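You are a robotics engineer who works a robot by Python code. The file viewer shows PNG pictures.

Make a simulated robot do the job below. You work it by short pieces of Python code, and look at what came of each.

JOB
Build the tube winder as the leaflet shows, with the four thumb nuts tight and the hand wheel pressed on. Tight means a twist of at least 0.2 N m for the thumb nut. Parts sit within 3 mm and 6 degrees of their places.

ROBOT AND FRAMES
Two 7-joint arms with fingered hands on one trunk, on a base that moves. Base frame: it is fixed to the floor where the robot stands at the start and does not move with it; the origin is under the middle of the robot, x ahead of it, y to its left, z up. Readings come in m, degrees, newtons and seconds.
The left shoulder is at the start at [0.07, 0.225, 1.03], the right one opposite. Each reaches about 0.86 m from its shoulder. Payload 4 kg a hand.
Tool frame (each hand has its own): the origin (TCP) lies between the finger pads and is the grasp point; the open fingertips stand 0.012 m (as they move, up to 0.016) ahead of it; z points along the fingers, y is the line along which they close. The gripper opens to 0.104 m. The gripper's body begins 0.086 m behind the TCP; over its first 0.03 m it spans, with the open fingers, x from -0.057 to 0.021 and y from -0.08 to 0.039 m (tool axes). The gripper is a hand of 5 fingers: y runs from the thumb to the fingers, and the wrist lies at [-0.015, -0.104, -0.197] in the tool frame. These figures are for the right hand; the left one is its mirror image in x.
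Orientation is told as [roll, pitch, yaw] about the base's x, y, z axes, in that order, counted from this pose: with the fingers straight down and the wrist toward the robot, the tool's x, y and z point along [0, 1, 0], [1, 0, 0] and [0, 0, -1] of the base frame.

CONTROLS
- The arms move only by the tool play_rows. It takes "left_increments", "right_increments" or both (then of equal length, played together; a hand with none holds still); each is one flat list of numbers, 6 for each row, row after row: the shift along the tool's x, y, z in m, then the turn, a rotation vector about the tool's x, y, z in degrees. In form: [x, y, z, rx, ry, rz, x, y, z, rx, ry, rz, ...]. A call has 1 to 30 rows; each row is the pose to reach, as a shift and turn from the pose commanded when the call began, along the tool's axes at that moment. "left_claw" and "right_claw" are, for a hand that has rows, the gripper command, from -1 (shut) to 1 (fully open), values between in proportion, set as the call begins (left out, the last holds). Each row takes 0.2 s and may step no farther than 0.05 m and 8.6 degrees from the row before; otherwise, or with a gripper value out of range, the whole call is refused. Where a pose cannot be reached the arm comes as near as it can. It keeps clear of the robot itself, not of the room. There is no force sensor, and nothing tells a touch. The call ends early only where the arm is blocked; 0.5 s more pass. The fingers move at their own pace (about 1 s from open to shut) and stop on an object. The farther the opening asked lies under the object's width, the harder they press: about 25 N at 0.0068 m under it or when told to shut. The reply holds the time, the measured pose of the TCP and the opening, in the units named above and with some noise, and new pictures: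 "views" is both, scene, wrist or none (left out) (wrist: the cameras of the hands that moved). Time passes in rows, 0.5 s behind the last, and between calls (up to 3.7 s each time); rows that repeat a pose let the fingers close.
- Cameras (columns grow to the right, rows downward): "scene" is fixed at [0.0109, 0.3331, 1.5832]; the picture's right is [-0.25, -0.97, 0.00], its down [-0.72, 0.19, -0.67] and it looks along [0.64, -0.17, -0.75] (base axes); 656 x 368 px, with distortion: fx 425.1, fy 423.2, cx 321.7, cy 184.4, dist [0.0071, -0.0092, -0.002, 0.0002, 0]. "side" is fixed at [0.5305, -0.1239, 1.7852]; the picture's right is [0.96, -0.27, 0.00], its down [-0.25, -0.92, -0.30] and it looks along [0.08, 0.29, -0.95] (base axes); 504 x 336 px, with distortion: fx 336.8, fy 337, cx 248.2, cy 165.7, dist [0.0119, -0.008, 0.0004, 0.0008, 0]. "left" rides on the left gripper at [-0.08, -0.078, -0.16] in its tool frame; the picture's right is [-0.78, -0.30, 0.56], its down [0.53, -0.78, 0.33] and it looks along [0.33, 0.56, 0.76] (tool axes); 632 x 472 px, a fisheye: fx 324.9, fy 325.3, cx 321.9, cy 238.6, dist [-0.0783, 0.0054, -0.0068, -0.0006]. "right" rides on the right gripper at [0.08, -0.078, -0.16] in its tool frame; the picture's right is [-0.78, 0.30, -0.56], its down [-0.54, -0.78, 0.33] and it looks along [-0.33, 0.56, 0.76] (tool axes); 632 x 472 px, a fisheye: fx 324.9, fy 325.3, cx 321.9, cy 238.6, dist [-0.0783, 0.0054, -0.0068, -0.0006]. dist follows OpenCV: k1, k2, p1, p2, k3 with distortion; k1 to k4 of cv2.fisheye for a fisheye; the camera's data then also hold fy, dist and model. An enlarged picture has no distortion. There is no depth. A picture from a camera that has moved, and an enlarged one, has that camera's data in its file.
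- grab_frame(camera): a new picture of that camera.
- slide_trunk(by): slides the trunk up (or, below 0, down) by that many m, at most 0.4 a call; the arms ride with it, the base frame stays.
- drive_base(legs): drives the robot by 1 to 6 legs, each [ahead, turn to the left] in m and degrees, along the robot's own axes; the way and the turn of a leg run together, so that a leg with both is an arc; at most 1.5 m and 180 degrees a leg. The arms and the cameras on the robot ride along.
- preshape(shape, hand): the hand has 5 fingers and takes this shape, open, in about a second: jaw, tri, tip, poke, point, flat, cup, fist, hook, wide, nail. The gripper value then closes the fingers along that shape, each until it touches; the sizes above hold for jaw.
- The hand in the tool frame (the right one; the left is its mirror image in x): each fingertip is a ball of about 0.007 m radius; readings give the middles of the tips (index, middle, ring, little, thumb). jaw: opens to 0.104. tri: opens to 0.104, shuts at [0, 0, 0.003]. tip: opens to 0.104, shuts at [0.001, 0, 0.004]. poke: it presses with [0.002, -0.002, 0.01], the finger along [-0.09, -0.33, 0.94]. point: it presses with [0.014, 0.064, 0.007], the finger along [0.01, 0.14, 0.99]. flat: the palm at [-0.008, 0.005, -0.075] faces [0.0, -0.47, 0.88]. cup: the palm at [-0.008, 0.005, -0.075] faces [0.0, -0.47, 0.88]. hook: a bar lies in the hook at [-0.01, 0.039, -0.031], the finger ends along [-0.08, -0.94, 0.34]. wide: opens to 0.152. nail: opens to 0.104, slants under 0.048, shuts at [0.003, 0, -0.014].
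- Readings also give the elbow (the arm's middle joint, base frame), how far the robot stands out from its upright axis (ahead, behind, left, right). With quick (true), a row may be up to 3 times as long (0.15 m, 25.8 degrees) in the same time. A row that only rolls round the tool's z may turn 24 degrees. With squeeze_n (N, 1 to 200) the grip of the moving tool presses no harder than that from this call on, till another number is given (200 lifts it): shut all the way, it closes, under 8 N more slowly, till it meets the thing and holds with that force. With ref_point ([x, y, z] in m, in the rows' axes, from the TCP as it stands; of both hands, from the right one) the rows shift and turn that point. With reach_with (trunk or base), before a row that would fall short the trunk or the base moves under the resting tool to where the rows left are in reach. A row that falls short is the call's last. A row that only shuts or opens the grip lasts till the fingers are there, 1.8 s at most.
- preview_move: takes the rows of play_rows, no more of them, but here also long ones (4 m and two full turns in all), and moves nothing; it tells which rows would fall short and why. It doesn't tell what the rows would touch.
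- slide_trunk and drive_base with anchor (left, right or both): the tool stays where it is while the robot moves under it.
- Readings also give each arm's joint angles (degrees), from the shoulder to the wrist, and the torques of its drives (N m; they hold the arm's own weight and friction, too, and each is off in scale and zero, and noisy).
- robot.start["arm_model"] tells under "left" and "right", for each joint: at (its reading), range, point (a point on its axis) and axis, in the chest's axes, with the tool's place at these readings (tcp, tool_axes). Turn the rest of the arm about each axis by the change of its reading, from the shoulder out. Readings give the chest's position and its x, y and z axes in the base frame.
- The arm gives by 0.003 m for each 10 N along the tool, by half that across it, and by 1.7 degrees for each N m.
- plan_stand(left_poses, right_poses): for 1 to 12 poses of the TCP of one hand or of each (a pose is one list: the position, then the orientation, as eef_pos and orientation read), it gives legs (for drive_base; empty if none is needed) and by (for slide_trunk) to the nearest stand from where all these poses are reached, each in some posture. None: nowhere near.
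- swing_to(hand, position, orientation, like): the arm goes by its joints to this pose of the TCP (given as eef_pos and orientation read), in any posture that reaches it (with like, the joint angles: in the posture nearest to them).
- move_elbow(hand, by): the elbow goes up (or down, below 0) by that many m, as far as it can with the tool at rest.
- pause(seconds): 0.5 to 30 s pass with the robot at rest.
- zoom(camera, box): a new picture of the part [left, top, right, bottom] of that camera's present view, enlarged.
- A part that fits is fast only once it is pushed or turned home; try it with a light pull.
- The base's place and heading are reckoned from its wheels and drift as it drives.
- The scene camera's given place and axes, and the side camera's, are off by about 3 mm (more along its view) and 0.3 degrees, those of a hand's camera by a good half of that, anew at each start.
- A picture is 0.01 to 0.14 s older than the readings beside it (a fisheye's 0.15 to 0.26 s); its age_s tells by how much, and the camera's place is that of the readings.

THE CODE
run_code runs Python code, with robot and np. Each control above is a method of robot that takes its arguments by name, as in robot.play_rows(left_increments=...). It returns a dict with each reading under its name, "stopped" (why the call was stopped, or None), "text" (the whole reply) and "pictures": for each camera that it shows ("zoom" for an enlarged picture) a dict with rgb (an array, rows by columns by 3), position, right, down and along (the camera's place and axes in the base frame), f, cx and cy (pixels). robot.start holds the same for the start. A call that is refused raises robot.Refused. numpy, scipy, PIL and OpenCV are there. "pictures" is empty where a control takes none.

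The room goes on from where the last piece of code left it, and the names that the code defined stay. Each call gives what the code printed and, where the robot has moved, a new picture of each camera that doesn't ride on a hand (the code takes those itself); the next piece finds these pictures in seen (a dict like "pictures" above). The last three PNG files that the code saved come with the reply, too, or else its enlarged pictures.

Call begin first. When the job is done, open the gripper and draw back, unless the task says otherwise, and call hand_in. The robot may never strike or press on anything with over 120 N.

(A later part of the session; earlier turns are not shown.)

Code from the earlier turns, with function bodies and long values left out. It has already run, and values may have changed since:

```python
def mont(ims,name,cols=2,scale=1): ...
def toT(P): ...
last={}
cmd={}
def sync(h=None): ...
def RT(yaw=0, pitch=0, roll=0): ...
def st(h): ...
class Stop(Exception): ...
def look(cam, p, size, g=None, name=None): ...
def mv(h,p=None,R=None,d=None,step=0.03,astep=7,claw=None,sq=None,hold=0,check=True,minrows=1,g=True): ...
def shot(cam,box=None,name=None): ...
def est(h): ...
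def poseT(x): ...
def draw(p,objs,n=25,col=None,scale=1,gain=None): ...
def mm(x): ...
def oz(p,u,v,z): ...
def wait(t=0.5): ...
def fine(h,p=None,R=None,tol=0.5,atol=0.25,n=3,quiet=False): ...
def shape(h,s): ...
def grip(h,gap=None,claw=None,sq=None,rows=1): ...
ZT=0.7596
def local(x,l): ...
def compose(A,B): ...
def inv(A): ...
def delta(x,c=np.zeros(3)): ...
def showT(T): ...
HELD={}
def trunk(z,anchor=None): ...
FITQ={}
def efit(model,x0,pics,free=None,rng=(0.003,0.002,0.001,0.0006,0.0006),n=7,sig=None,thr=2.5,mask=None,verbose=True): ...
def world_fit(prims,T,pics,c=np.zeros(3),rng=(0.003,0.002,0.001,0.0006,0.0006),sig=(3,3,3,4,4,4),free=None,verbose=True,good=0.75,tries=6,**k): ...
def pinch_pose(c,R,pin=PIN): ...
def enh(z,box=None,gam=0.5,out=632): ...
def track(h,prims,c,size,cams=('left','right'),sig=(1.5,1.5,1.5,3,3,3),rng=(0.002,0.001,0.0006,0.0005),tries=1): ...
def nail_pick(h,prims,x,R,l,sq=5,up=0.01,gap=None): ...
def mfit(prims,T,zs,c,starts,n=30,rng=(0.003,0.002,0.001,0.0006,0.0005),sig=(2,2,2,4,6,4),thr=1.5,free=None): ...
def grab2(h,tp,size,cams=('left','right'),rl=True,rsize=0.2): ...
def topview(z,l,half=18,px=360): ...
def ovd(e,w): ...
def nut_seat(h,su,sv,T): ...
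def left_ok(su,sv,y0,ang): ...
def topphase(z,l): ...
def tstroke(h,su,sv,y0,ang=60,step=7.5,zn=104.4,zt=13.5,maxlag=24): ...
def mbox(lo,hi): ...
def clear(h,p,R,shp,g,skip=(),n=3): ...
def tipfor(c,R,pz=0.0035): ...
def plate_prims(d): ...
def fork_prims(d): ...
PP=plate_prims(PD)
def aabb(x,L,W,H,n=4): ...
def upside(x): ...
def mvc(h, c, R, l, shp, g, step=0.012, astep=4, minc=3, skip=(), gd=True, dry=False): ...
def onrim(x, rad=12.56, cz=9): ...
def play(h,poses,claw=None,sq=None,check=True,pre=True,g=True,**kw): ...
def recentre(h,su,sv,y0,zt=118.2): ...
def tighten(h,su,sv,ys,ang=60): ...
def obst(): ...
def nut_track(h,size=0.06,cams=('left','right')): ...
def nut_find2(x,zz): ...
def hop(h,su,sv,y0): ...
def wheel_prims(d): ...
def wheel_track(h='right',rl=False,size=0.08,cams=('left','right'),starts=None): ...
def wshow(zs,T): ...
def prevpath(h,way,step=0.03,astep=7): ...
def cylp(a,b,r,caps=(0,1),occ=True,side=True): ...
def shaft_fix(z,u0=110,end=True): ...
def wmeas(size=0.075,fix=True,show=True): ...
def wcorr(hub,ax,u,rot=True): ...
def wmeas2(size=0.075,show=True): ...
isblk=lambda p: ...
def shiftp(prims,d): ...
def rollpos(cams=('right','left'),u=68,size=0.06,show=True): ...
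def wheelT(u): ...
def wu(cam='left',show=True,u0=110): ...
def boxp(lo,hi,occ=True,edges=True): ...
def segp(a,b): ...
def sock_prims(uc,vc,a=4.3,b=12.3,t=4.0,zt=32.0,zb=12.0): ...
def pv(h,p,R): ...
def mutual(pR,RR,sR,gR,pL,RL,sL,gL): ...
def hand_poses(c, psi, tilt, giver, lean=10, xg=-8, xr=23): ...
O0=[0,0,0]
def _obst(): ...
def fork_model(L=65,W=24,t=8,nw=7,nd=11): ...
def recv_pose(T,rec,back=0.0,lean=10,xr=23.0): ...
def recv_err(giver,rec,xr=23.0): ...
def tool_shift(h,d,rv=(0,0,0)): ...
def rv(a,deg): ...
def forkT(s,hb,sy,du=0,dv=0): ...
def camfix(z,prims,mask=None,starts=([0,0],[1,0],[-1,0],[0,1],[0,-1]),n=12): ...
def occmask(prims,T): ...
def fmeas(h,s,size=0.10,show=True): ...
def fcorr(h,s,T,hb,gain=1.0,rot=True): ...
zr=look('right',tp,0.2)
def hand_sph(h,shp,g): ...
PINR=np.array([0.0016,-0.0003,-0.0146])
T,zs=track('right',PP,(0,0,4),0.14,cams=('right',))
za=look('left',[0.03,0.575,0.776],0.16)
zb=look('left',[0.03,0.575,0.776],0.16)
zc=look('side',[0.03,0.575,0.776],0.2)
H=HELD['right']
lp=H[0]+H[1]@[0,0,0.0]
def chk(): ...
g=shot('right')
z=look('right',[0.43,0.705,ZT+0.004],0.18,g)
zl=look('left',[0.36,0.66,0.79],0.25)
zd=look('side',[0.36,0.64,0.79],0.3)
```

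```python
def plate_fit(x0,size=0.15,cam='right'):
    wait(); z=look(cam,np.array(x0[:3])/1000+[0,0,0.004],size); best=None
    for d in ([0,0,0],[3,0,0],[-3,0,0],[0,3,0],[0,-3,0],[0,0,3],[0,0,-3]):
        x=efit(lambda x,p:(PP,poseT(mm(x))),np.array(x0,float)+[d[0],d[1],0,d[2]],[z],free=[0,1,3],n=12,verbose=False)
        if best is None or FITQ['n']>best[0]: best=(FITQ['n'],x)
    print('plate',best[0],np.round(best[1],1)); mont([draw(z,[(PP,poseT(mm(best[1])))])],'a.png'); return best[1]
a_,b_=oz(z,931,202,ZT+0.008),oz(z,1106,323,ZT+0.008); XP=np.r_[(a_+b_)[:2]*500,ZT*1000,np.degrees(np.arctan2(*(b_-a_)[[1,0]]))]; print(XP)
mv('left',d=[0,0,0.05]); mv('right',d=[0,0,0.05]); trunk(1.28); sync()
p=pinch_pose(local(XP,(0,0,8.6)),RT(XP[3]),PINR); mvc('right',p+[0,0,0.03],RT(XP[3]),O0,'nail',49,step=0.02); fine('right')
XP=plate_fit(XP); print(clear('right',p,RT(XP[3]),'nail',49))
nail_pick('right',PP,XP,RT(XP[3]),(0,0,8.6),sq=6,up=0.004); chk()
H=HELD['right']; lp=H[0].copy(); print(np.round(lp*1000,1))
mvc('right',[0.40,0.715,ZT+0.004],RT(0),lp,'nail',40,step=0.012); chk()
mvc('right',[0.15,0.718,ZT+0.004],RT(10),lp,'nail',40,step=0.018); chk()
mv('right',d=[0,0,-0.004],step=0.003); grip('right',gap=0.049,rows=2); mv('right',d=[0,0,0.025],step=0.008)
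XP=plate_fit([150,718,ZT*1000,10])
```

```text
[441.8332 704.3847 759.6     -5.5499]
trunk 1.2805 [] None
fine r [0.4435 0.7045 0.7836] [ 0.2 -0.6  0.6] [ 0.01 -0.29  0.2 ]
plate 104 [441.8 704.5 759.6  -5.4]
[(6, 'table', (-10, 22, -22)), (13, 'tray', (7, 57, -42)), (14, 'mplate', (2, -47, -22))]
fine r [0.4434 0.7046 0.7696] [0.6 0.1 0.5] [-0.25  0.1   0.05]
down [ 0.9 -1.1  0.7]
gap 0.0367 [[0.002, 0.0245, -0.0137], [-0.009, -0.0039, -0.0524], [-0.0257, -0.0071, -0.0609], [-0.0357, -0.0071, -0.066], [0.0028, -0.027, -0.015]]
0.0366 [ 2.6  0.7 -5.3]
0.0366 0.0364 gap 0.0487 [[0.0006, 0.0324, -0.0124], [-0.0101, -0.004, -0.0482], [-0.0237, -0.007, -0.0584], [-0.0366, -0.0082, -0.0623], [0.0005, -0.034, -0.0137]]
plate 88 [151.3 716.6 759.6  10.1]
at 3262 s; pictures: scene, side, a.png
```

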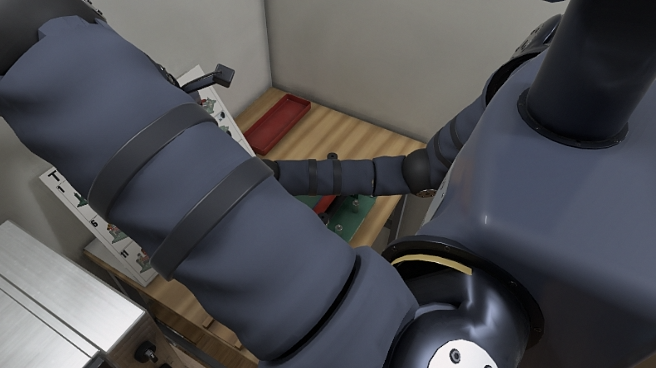

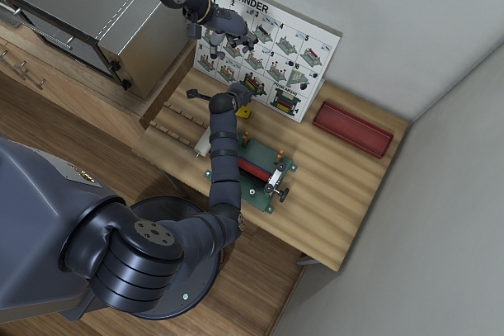

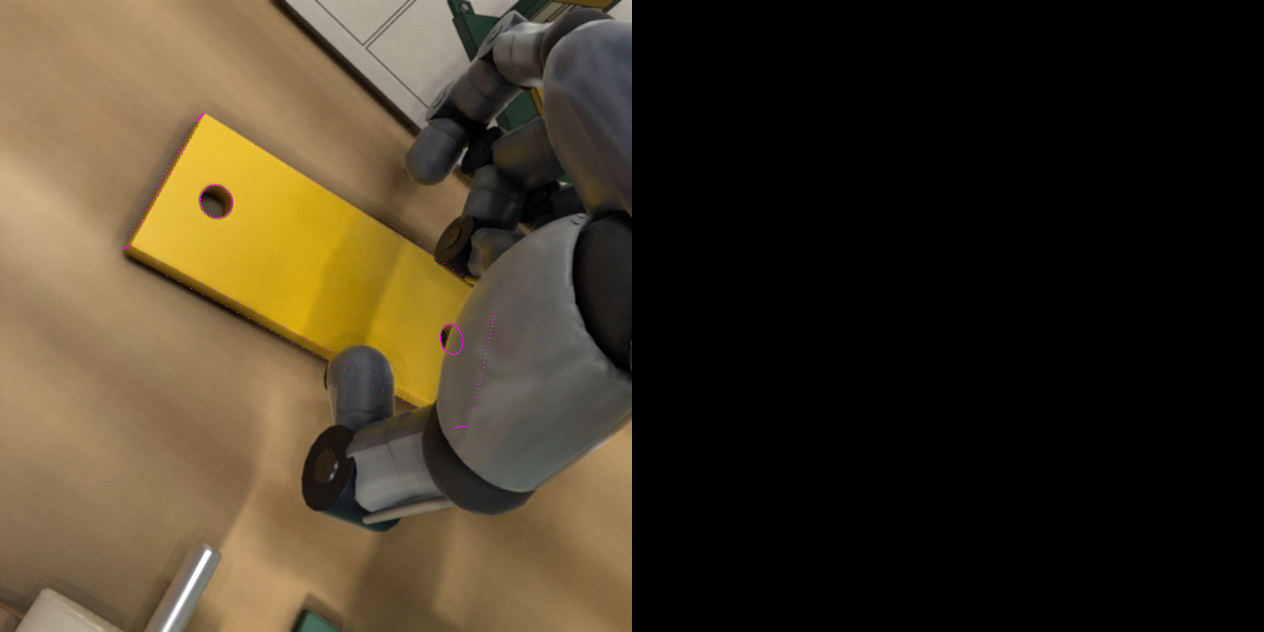

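```python
print(prevpath('right',[((0.08,0.703,0.758),RT(45)),((0.025,0.690,0.758),RT(90))]))
nail_pick('right',PP,XP,RT(XP[3]),(0,0,8.6),sq=6,up=0.004); chk(); lp=HELD['right'][0].copy()
mvc('right',[0.08,0.703,ZT+0.004],RT(45),lp,'nail',40,step=0.014,astep=5); chk()
mvc('right',[0.020,0.686,ZT+0.004],RT(90),lp,'nail',40,step=0.014,astep=5); chk()
mv('right',d=[0,0,-0.004],step=0.003); grip('right',gap=0.049,rows=2); mv('right',d=[0,0,0.025],step=0.008)
XP=plate_fit([20,686,ZT*1000,90]); print(st('right'))
zr=look('right',[0.02,0.575,0.776],0.14); zb2=look('left',[0.02,0.575,0.776],0.14); mont([enh(zr,gam=0.7),enh(zb2,gam=0.7)],'b.png')
```

```text
(12, 'every row is in reach', [])
fine r [0.1528 0.7172 0.7696] [ 0.5 -0.3 -0.4] [-0.1  -0.04 -0.18]
down [0.1 0.7 0.6]
gap 0.0372 [[0.0017, 0.0251, -0.0143], [-0.0088, -0.0025, -0.0527], [-0.0254, -0.0074, -0.0603], [-0.0357, -0.0079, -0.0664], [0.0016, -0.0275, -0.0152]]
0.037 0.037 0.037 gap 0.0488 [[0.0003, 0.0313, -0.014], [-0.0097, -0.0034, -0.0473], [-0.0256, -0.007, -0.0551], [-0.0359, -0.008, -0.062], [0.0016, -0.0327, -0.0142]]
plate 74 [ 19.2 685.6 759.6  90.1]
r T=[0.0199 0.6886 0.7782] o=[ 0.  -0.1 90.1] dev=[ 0.9  0.8 -1. ] [-0.   0.1  0.1] gap=0.0488 q=[46.6, 1.2, -63.3, 48.1, 76.1, -55.9, -63.8] elb=[0.31 0.46 1.06]
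Traceback (most recent call last):
  File "code323", line 7, in <module>
    zr=look('right',[0.02,0.575,0.776],0.14); zb2=look('left',[0.02,0.575,0.776],0.14); mont([enh(zr,gam=0.7),enh(zb2,gam=0.7)],'b.png')
                                                                                                              ~~~^^^^^^^^^^^^^
  File "code114", line 4, in enh
    im=z['rgb'].astype(np.float32)/255; im=(im**gam*255).clip(0,255).astype(np.uint8)
       ~^^^^^^^
TypeError: 'NoneType' object is not subscriptable
at 3280 s; pictures: scene, side, a.png
```

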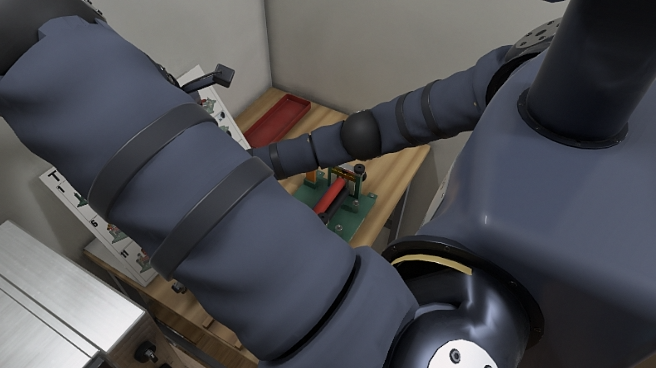

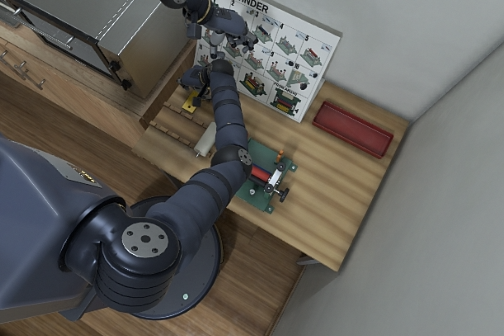

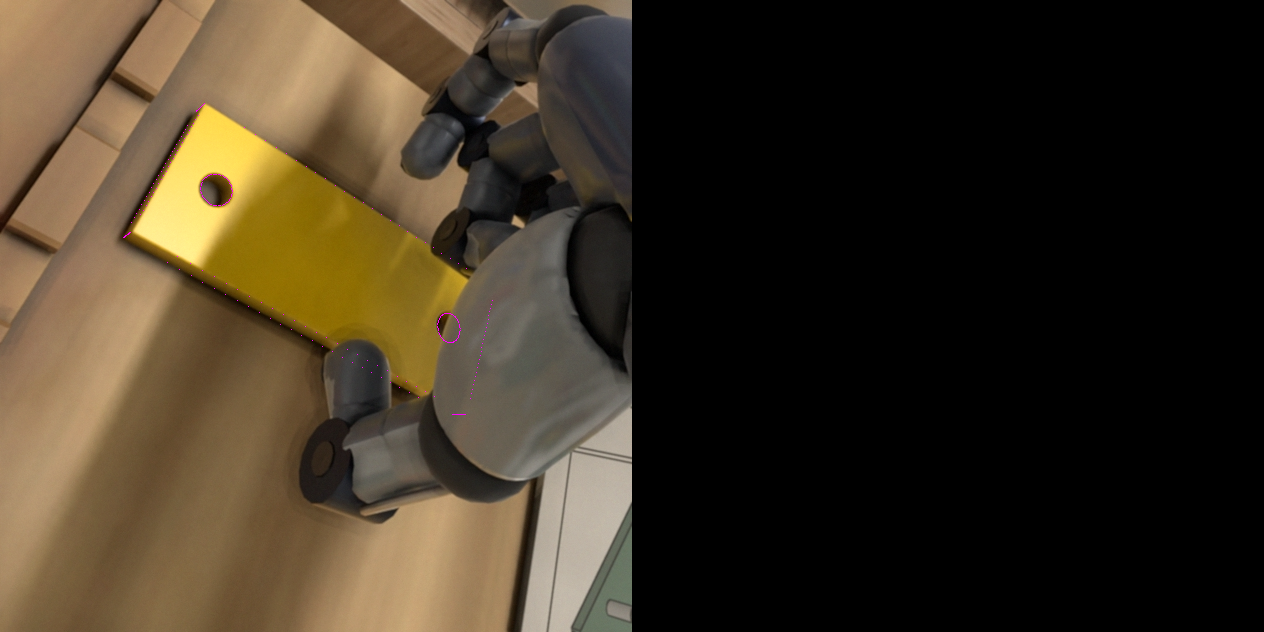

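```python
def teeth(u0,v0,h,L=27.5,W=11.8,pitch=44.4,dv=79.7,idx=(-1,0,1)):
    P=[]
    for vv in(v0,v0+dv):
        for k in idx:
            c=[(u0+k*pitch+a*L/2,vv+b*W/2,h) for a,b in((-1,-1),(1,-1),(1,1),(-1,1))]
            P+=[segp(c[i],c[(i+1)%4]) for i in range(4)]
    return P
TT=poseT([0,0,ZT,0])
zr=look('right',[0.02,0.60,0.776],0.12)
best=None
for h0 in(13,15,17,19,21):
    x=efit(lambda x,p:(teeth(*x),TT),[-3.5,532,h0,27.5,11.8],[zr,zb],sig=[2,2,3,1,1],n=8,rng=(0.002,0.001,0.0006),thr=0.6,verbose=False); print(h0,FITQ,np.round(x,1))
    if best is None or FITQ['n']>best[0]: best=(FITQ['n'],x)
RK=best[1]; mont([draw(q,[(teeth(*RK),TT)]) for q in(zr,zb)],'a.png')
```

```text
13 {'n': 163, 'f': 0.71} [ -5.2 531.7  10.5  28.   12.3]
15 {'n': 199, 'f': 0.65} [ -3.3 531.9  16.8  26.7  11.8]
17 {'n': 198, 'f': 0.65} [ -3.3 531.9  16.8  26.7  11.8]
19 {'n': 170, 'f': 0.63} [ -3.5 531.8  16.6  27.1  11.8]
21 {'n': 155, 'f': 0.61} [ -3.4 532.1  20.3  28.1  12.3]
at 3280 s; pictures: a.png
```

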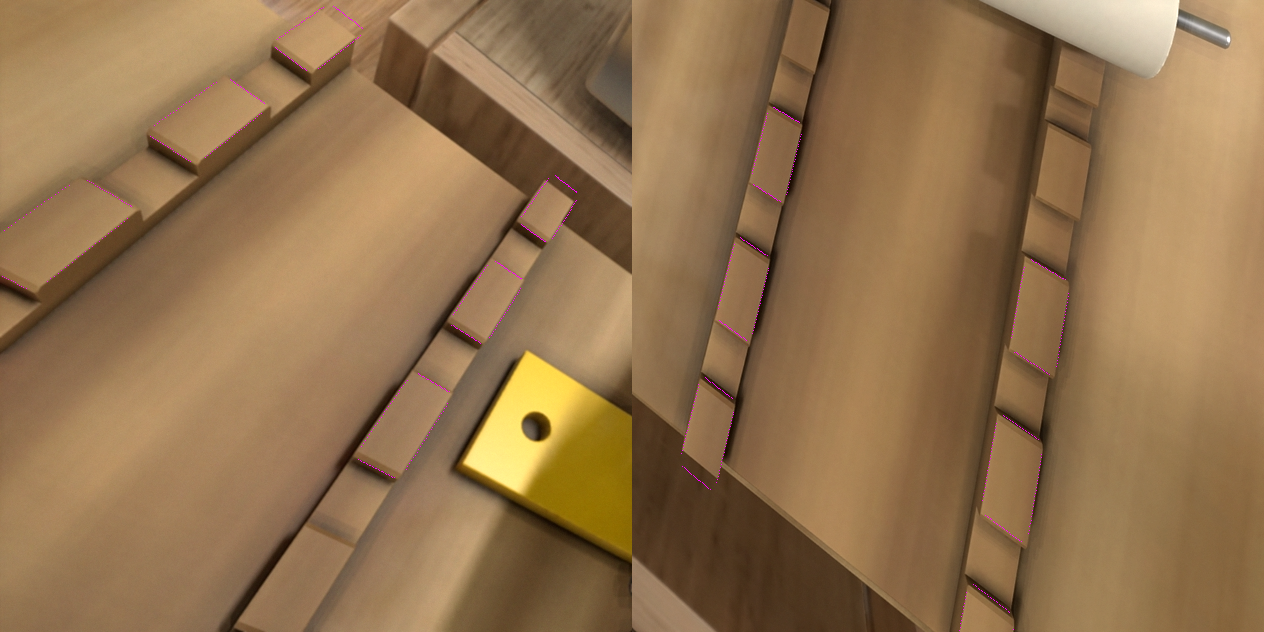

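```python
_obst1=_obst
def _obst():
    O=_obst1(); O.pop('rack'); O['rail1']=([-0.057,0.526,ZT],[0.18,0.538,ZT+0.017]); O['rail2']=([-0.057,0.606,ZT],[0.18,0.618,ZT+0.017]); return O
print(prevpath('right',[((0.02,0.686,0.78),RT(90)),((0.019,0.573,0.78),RT(90)),((0.019,0.573,0.77),RT(90))]),clear('right',np.array([0.019,0.573,0.7705]),RT(90),'nail',50))
nail_pick('right',PP,XP,RT(XP[3]),(0,0,8.6),sq=6,up=0.004); chk(); lp=HELD['right'][0].copy()
mvc('right',[0.0192,0.686,ZT+0.024],RT(90),lp,'nail',40,step=0.006); chk()
mvc('right',[0.019,0.5718,ZT+0.023],RT(90),lp,'nail',40,step=0.015); chk()
mvc('right',[0.019,0.5718,ZT+0.0158],RT(90),lp,'nail',40,step=0.003); chk()
grip('right',gap=0.052,rows=3); mv('right',d=[0,0,0.03],step=0.008)
XP=plate_fit([19,571.8,ZT*1000+16.5,90]); print(st('right'))
```

```text
(6, 'every row is in reach', []) [(12, 'rail2', (-28, 35, -29)), (23, 'rail1', (4, 48, -17)), (23, 'table', (-10, 22, -22))]
fine r [0.0189 0.6872 0.7696] [ 0.3  0.2 -0.2] [ 0.32 -0.29  0.06]
down [ 0.3 -0.7  1.1]
down [ 0.5 -0.5  0.5]
gap 0.0373 [[0.0021, 0.0264, -0.0133], [-0.0073, -0.0029, -0.0569], [-0.0251, -0.0061, -0.0644], [-0.036, -0.0063, -0.0683], [0.0016, -0.0266, -0.0147]]
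0.0372 0.0372 0.0372 0.0372 gap 0.0526 [[-0.0001, 0.0326, -0.0107], [-0.0081, -0.0035, -0.0477], [-0.0253, -0.007, -0.0563], [-0.037, -0.0079, -0.0629], [0.0013, -0.0337, -0.012]]
plate 96 [ 18.4 570.2 776.1  89.3]
r T=[0.0177 0.5704 0.7991] o=[ 0.2  0.2 90. ] dev=[-1.5 -2.4 -0.8] [-0.2 -0.2 -0. ] gap=0.0526 q=[37.2, 14.4, -69.0, 84.0, 61.2, -56.4, -37.5] elb=[0.38 0.42 1.03]
at 3296 s; pictures: scene, side, a.png
```

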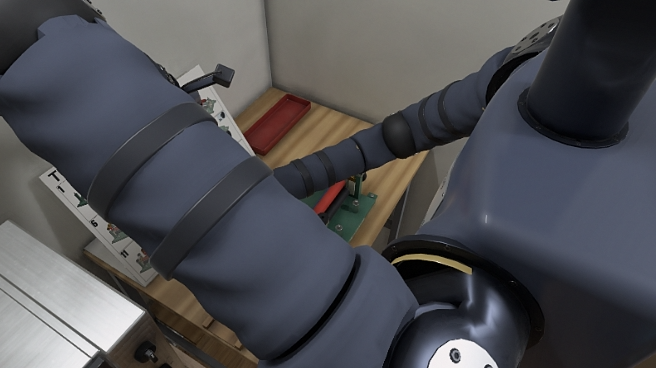

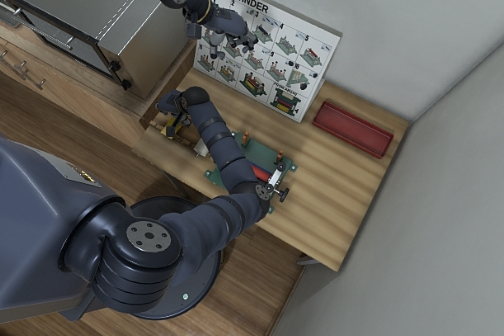

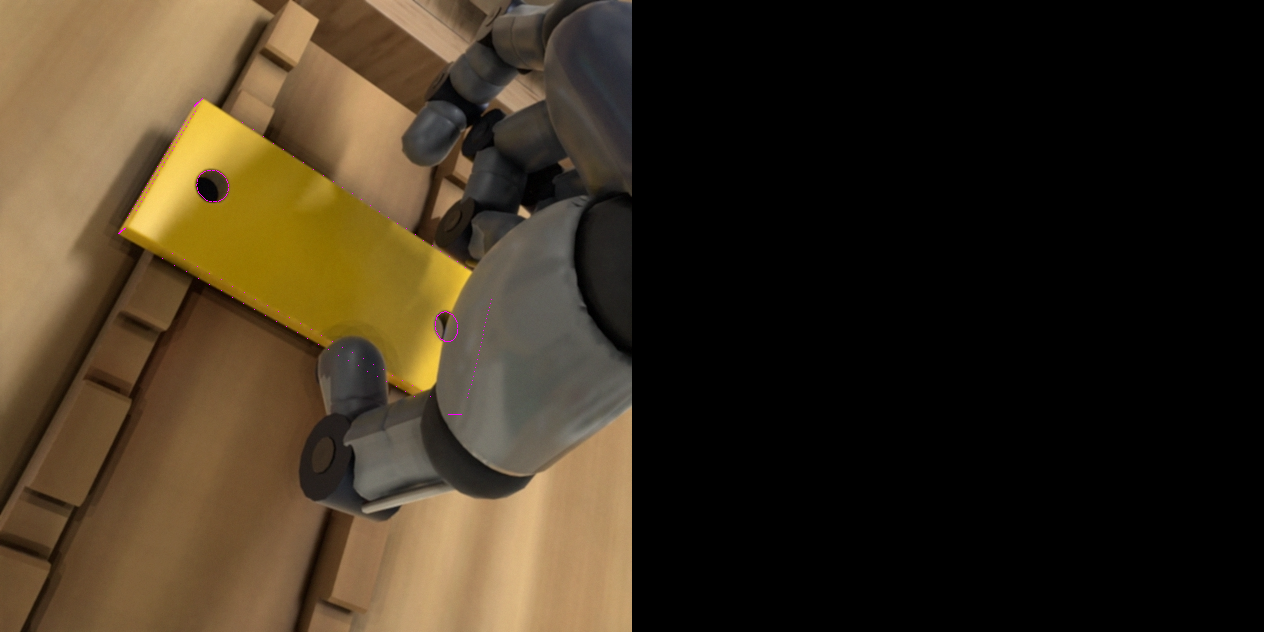

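```python
mv('right',d=[0.01,0,0.04],step=0.02); trunk(1.34); sync()
print(prevpath('right',[((0.03,0.57,0.87),RT(0)),((0.0225,0.57,0.782),RT(0))]))
mvc('right',[0.03,0.57,0.87],RT(0),O0,'nail',52,step=0.03,astep=7)
shape('right','wide'); cw=lambda g_:2*g_/0.152-1
grip('right',claw=cw(0.123),rows=3)
def wide_pose(x,xo=4.0,zo=1.6):
    R=RT(x[3]-90); return local(x,(0,0,4))-toT(R@np.array([xo/1000,-0.0004,zo/1000])),R
p,R=wide_pose(XP); mvc('right',p+[0,0,0.03],R,O0,'wide',123,step=0.02); fine('right')
XP=plate_fit(XP,0.17)
p,R=wide_pose(XP); mvc('right',p,R,O0,'wide',123,step=0.006,minc=1); fine('right',n=2)
wait(); g=shot('right'); z=look('right',toT(poseT(mm(XP))[0]),0.17,g); Hh=compose(inv(z['tool']),poseT(mm(XP))); print(np.round((Hh[0]+Hh[1]@[0,0,0.004])*1000,1),last['right_fingertips'])
z2=look('side',toT(poseT(mm(XP))[0]),0.2); mont([draw(z,[(PP,poseT(mm(XP)))]),enh(z2,gam=0.7)],'a.png')
```

```text
trunk 1.3401 [] None
(16, 'every row is in reach', [])
wide 0.1509 [[0.0052, 0.0815, -0.0127], [-0.0109, 0.0783, -0.0108], [-0.0267, 0.0797, -0.0136], [-0.0469, 0.0696, -0.0298], [-0.0006, -0.0833, -0.015]] []
gap 0.1222 [[0.0059, 0.0677, -0.0019], [-0.0092, 0.0683, -0.0015], [-0.0268, 0.0686, -0.0056], [-0.0435, 0.0657, -0.0256], [0.0007, -0.0684, -0.0042]]
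fine r [0.0224 0.5705 0.8117] [-0.6 -0.  -0. ] [-0.21  0.03  0.25]
plate 109 [ 18.5 570.3 776.1  89.3]
fine r [0.0225 0.5707 0.7817] [ 1.7 -0.1 -0.3] [ 0.3  -0.11  0.03]
[ 5.7 -0.4  1.4] [[0.0059, 0.0677, -0.0019], [-0.0092, 0.0683, -0.0015], [-0.0268, 0.0686, -0.0056], [-0.0435, 0.0657, -0.0256], [0.0003, -0.0674, -0.0039]]
at 3315 s; pictures: scene, side, a.png
```

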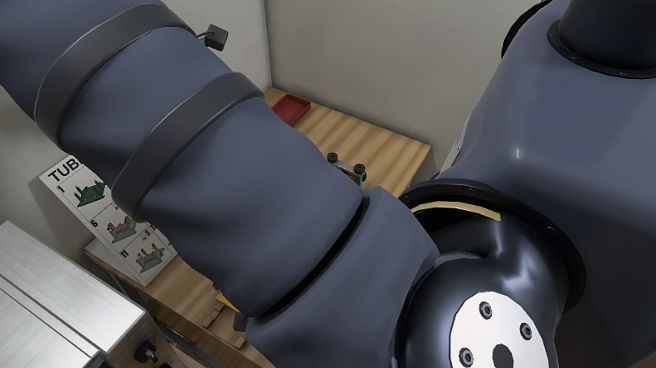

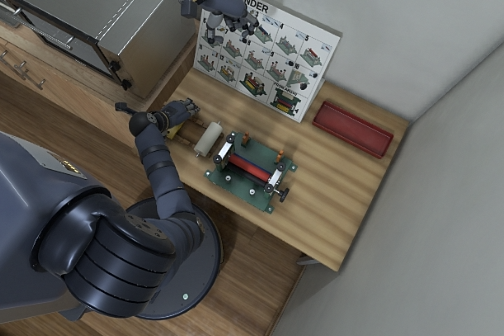

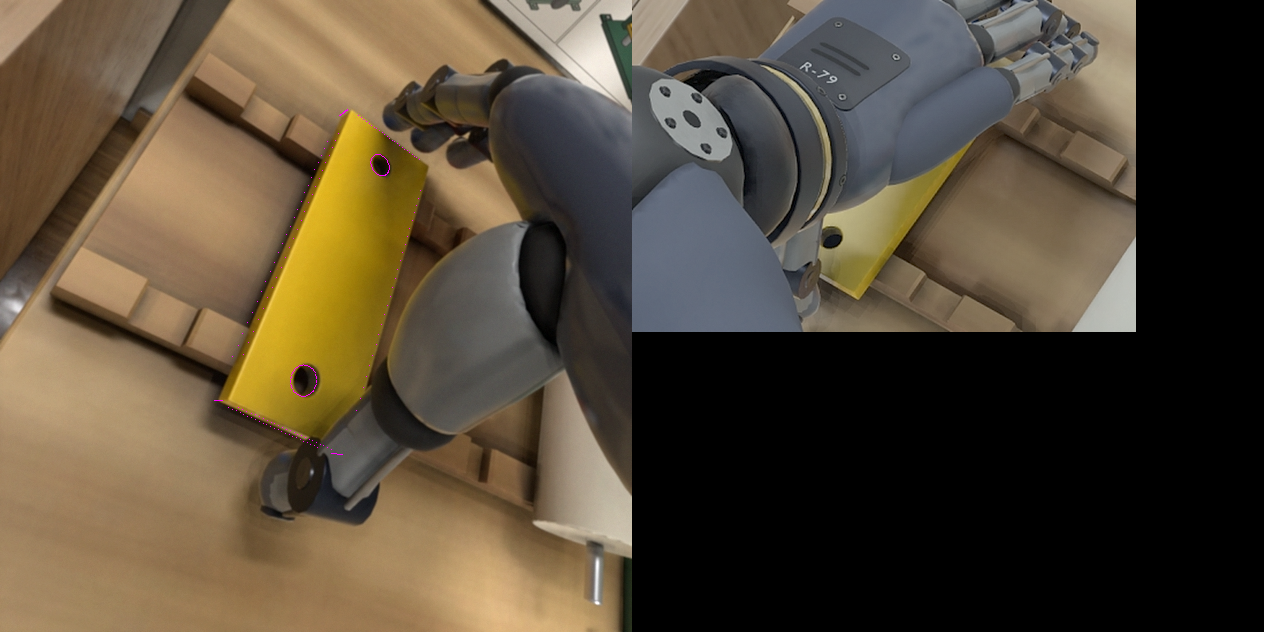

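```python
tool_shift('right',[1.5,0,0]); wait(); HELD['right']=compose(inv(est('right')),poseT(mm(XP)))
grip('right',claw=cw(0.098),sq=15,rows=4); wait(); print(last['right_fingertips'])
mv('right',d=[0,0,0.005],step=0.003)
def ptrack(cams=('right',),size=0.17,show=True):
    wait(); P,Rr=compose(cmd['right'],HELD['right']); zs,tool=grab2('right',toT(P),size,cams=cams,rl=False)
    res=mfit(PP,compose(tool,HELD['right']),zs,(0,0,4),[[0]*6,[1,0,0,0,0,0],[-1,0,0,0,0,0],[0,1,0,0,0,0],[0,-1,0,0,0,0],[0,0,0,4,0,0],[0,0,0,-4,0,0]],n=16,rng=(0.002,0.001,0.0006,0.0005),sig=(1.5,1.5,1.5,4,2,2),thr=1.2)
    T=res[0][2]; H=HELD['right']=compose(inv(tool),T); print('mid in tool',np.round((H[0]+H[1]@[0,0,0.004])*1000,1),'normal',np.round(H[1][:,2],3),showT(T),FITQ,last['right_finger_gap'])
    if show: mont([draw(z,[(PP,T)]) for z in zs],'a.png')
    return T
T=ptrack()
for i in range(2):
    wait(9); T=ptrack(); print(last['right_fingertips'])
```

```text
gap 0.0997 [[0.0061, 0.0641, -0.0003], [-0.011, 0.0635, 0.0028], [-0.0275, 0.0565, 0.0003], [-0.0432, 0.0551, -0.018], [0.0001, -0.0598, 0.0008]]
[[0.0061, 0.0631, 0.0015], [-0.011, 0.0635, 0.0028], [-0.0275, 0.0565, 0.0003], [-0.0432, 0.0551, -0.018], [-0.0008, -0.0605, 0.0017]]
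mid in tool [ 2.6 -0.4  1.3] normal [ 0.299  0.028 -0.954] (array([ 20.4, 570.2, 781.8]), array([-17.44,   1.25,  88.8 ])) {'n': 97, 'f': 0.68} 0.1047
mid in tool [ 3.4 -1.  -0.8] normal [ 0.326  0.031 -0.945] (array([ 19.9, 569.6, 783.6]), array([-19.08,   1.52,  88.86])) {'n': 104, 'f': 0.68} 0.1051
[[0.0057, 0.0603, 0.002], [-0.0105, 0.0606, 0.0027], [-0.0276, 0.0493, -0.0002], [-0.0434, 0.0495, -0.0158], [-0.0001, -0.0604, 0.0007]]
mid in tool [ 2.7 -1.1  1.4] normal [ 0.329 -0.001 -0.944] (array([ 20.4, 569.3, 781.3]), array([-19.23,  -0.23,  89.49])) {'n': 113, 'f': 0.73} 0.1023
[[0.0057, 0.0603, 0.002], [-0.0118, 0.0608, 0.0027], [-0.0276, 0.0493, -0.0002], [-0.0434, 0.0495, -0.0158], [-0.0001, -0.0604, 0.0007]]
at 3340 s; pictures: scene, side, a.png
```

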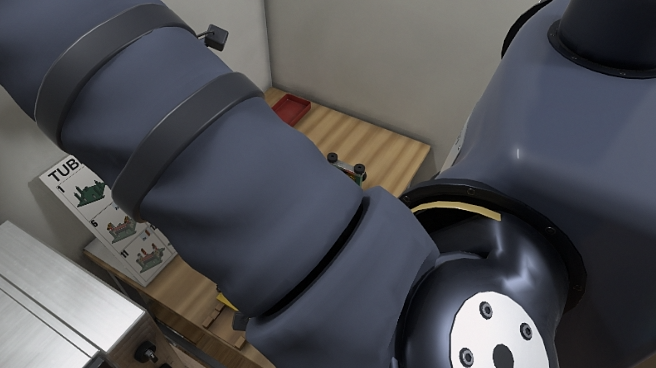

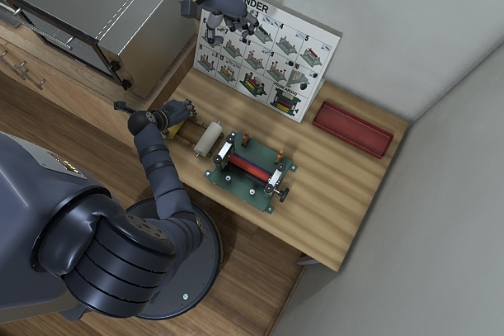

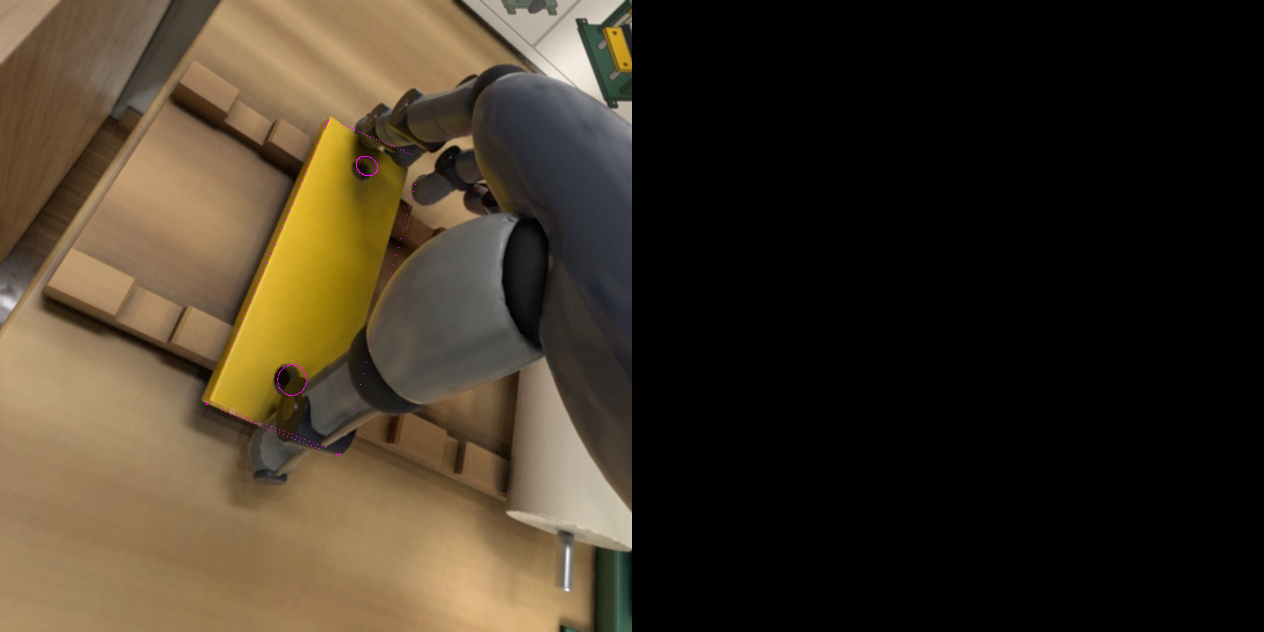

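```python
def handmask(h,shp,g,tool,grow=2):
    S=hand_sph(h,shp,g); C=tool[0]+S[:,:3]@tool[1].T; rr=S[:,3]+grow/1000
    def f(p,X,q):
        o=p['position']; D=X-o; L=np.linalg.norm(D,axis=1); D=D/L[:,None]; W=C-o; t=D@W.T; d2=(W*W).sum(1)[None]-t*t
        hit=(d2<rr[None]**2)&(t<L[:,None]+0.002)&(t>0.04); return ~hit.any(1)
    return f
def pfit(T0,zs,mask,starts=None,sig=(1.5,1.5,1.5,4,2,2)):
    res=[]; c=np.array([0,0,0.004])
    for s in starts or [[0]*6,[1,0,0,0,0,0],[-1,0,0,0,0,0],[0,1,0,0,0,0],[0,-1,0,0,0,0],[0,0,0,4,0,0],[0,0,0,-4,0,0],[0,0,1.5,0,0,0],[0,0,-1.5,0,0,0]]:
        T1=world_fit(PP,compose(T0,delta(np.array(s,float),c)),zs,c=c,rng=(0.002,0.001,0.0006,0.0005),sig=sig,tries=1,verbose=False,n=18,thr=1.2,mask=mask); res.append((FITQ['n'],FITQ['f'],T1))
    res.sort(key=lambda r:-r[0]); return res
wait(); g=shot('right'); c0=np.array([0.019,0.570,0.785]); z=look('right',c0,0.16,g); zA=look('right',c0+[0,-0.04,0],0.07,g); zB=look('right',c0+[0,0.045,0],0.07,g); tool=z['tool']
res=pfit(poseT([0.0185,0.570,0.781,89.3]),[zA,zB],handmask('right','wide',106,tool),starts=[[0,b,c_,a,0,0] for a in(-12,-6,0,6) for b in(-1,1) for c_ in(-1,1)])
for r in res[:5]: print(r[:2],showT(r[2]))
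T=res[0][2]; z2=look('side',c0,0.14); mont([draw(zA,[(PP,T)],n=40),draw(zB,[(PP,T)],n=40),enh(z,gam=0.7),enh(z2,gam=0.7)],'a.png')
```

```text
(161, 0.97) (array([ 18.4, 569.6, 777.2]), array([-1.95,  0.79, 89.2 ]))
(161, 0.94) (array([ 18.3, 569.6, 777. ]), array([-1.32,  0.68, 89.2 ]))
(152, 0.95) (array([ 18.2, 569.6, 777.3]), array([-0.78,  0.85, 89.12]))
(135, 0.94) (array([ 18.6, 569.2, 778.7]), array([-9.87,  0.26, 89.33]))
(113, 0.94) (array([ 20.9, 569.9, 779.9]), array([-17.54,  -0.13,  89.57]))
at 3341 s; pictures: scene, side, a.png
```

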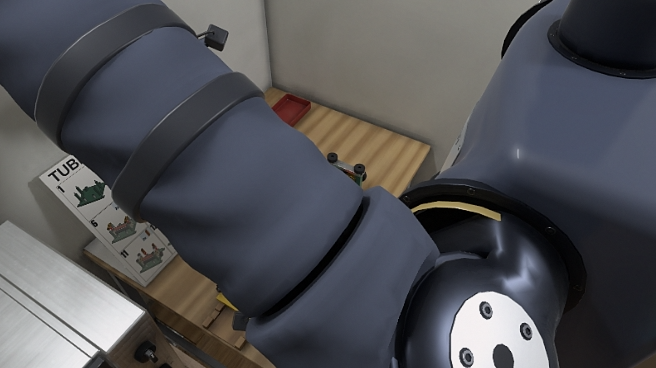

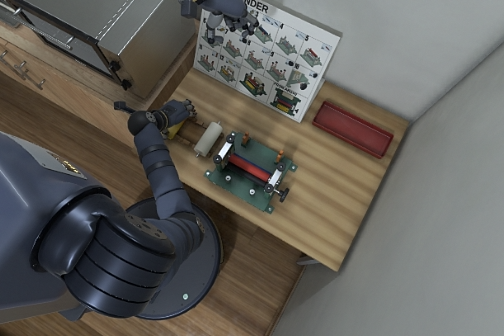

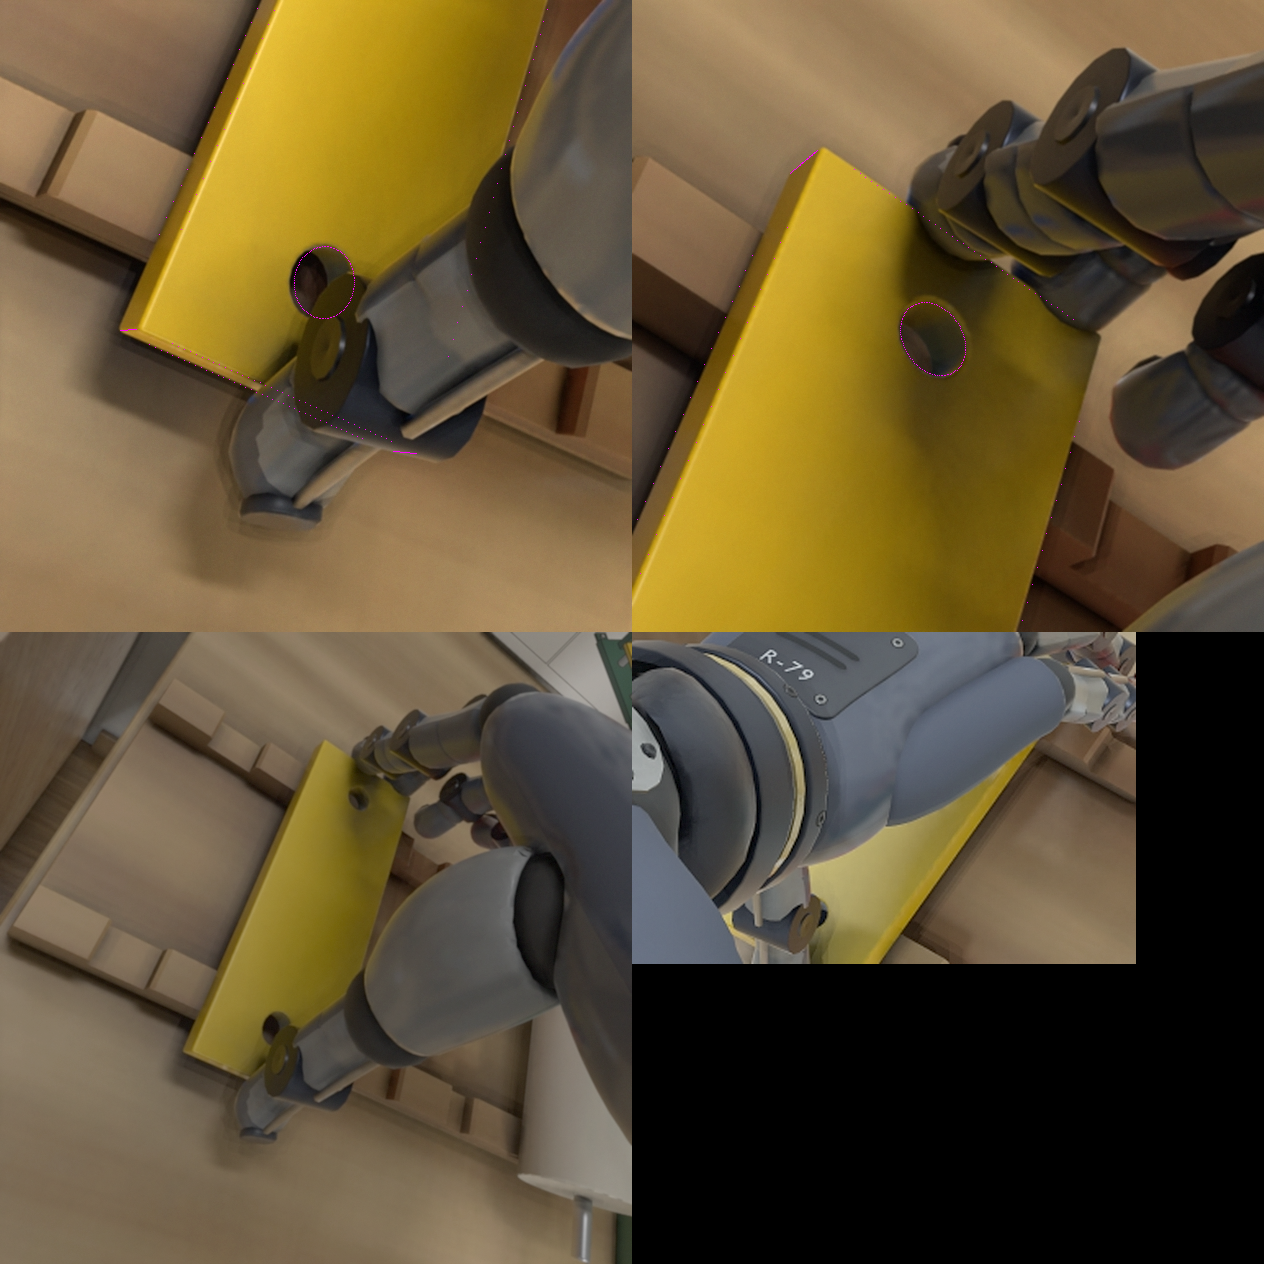

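```python
Hh=compose(inv(tool),T); print(np.round((Hh[0]+Hh[1]@[0,0,0.004])*1000,1),np.round(Hh[1][:,2],3),st('right'),toT(tool[0]),toT(cmd['right'][0]))
tips=np.array(last['right_fingertips']); print(np.round([toT(tool[0]+tool[1]@t)*1000 for t in tips],1))
x=efit(lambda x,p:(teeth(x[0],x[1],x[2],26.7,11.8),TT),RK[:3],[z],sig=[2,2,0.01],n=8,rng=(0.002,0.001,0.0006),thr=0.6,mask=occmask(PP,T))
ims=[draw(q,[(PP,T),(teeth(*RK),TT),([cylp(t*1000-[0,0,0.01],t*1000+[0,0,0.01],7,(1,0),False,False) for t in tips[[0,1,4]]],tool)],n=40) for q in(zA,zB)]; mont(ims,'a.png')
```

```text
[ 3.4 -0.7  5.6] [ 0.034  0.017 -0.999] r T=[0.0218 0.5692 0.7866] o=[-0.  -0.2 -0.6] dev=[ 0.9 -1.4 -0.1] [ 0.2 -0.   0.1] gap=0.1023 q=[9.6, -1.7, -57.3, 80.9, -25.5, -68.1, 63.2] elb=[0.29 0.28 1.02] [0.0217 0.5703 0.7867] [0.021  0.5707 0.7867]
[[ 16.7 630.7 784.9]
 [ 34.2 631.  784.2]
 [ 49.8 619.3 787.1]
 [ 65.6 619.3 802.7]
 [ 21.1 509.9 785.8]]
fit [ -3.32 530.97  16.76] n 88 inl 0.9
at 3341 s; pictures: a.png
```

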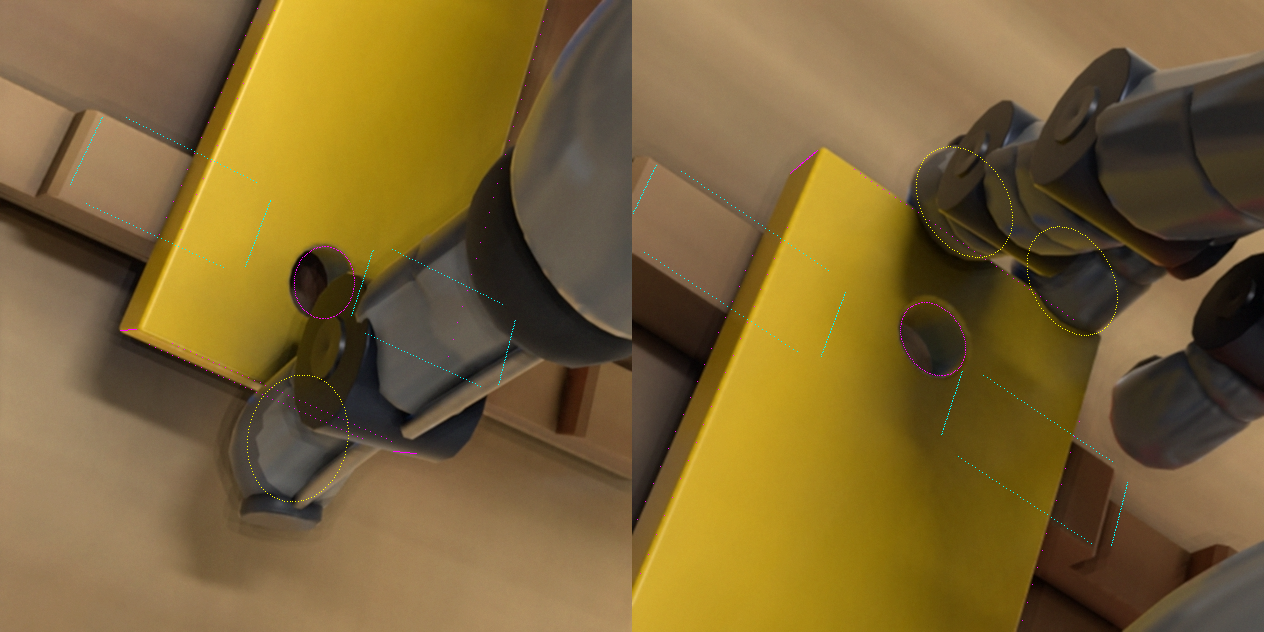

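```python
mv('right',d=[0,0,-0.005],step=0.002); grip('right',claw=cw(0.123),rows=3); wait()
c0=np.array([0.019,0.570,0.779]); views=[]
def pviews():
    wait(); g=shot('right'); zz=[look('right',c0+[0,-0.035,0],0.08,g),look('right',c0+[0,0.04,0],0.08,g)]
    for q in zz: q['mask']=handmask('right','wide',123,q['tool'])
    return zz
views+=pviews(); mv('right',d=[0,0,0.03],step=0.01); mv('right',d=[0.075,0.02,0.01],step=0.02); views+=pviews()
mk=lambda p,X,q:p['mask'](p,X,q)
for vs in (views[:2],views[2:],views):
    res=pfit(poseT([0.018,0.570,0.774,89.3]),vs,mk,starts=[[0,b,c_,0,0,0] for b in(-1,1) for c_ in(-2,0,2)],sig=(2,2,3,1,1,2)); print([(r[0],showT(r[2])) for r in res[:2]])
T=res[0][2]; mont([draw(q,[(PP,T)],n=40) for q in views],'a.png')
```

```text
gap 0.1229 [[0.0061, 0.068, -0.003], [-0.0107, 0.0696, -0.0018], [-0.0264, 0.0692, -0.0046], [-0.0425, 0.0592, -0.021], [0.0003, -0.0682, -0.0044]]
[(217, (array([ 19.9, 570.7, 775.6]), array([-0.02, -0.19, 89.7 ]))), (216, (array([ 19.9, 570.7, 775.7]), array([ 0.02, -0.12, 89.67])))]
[(168, (array([ 18.6, 570.4, 775. ]), array([ 0.07, -0.51, 89.74]))), (167, (array([ 18.6, 570.4, 774.9]), array([ 0.03, -0.62, 89.73])))]
[(297, (array([ 19.1, 570.2, 777. ]), array([ 0.46,  0.88, 89.19]))), (234, (array([ 19. , 570. , 775.8]), array([-0.43, -1.19, 89.01])))]
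at 3347 s; pictures: scene, side, a.png
```

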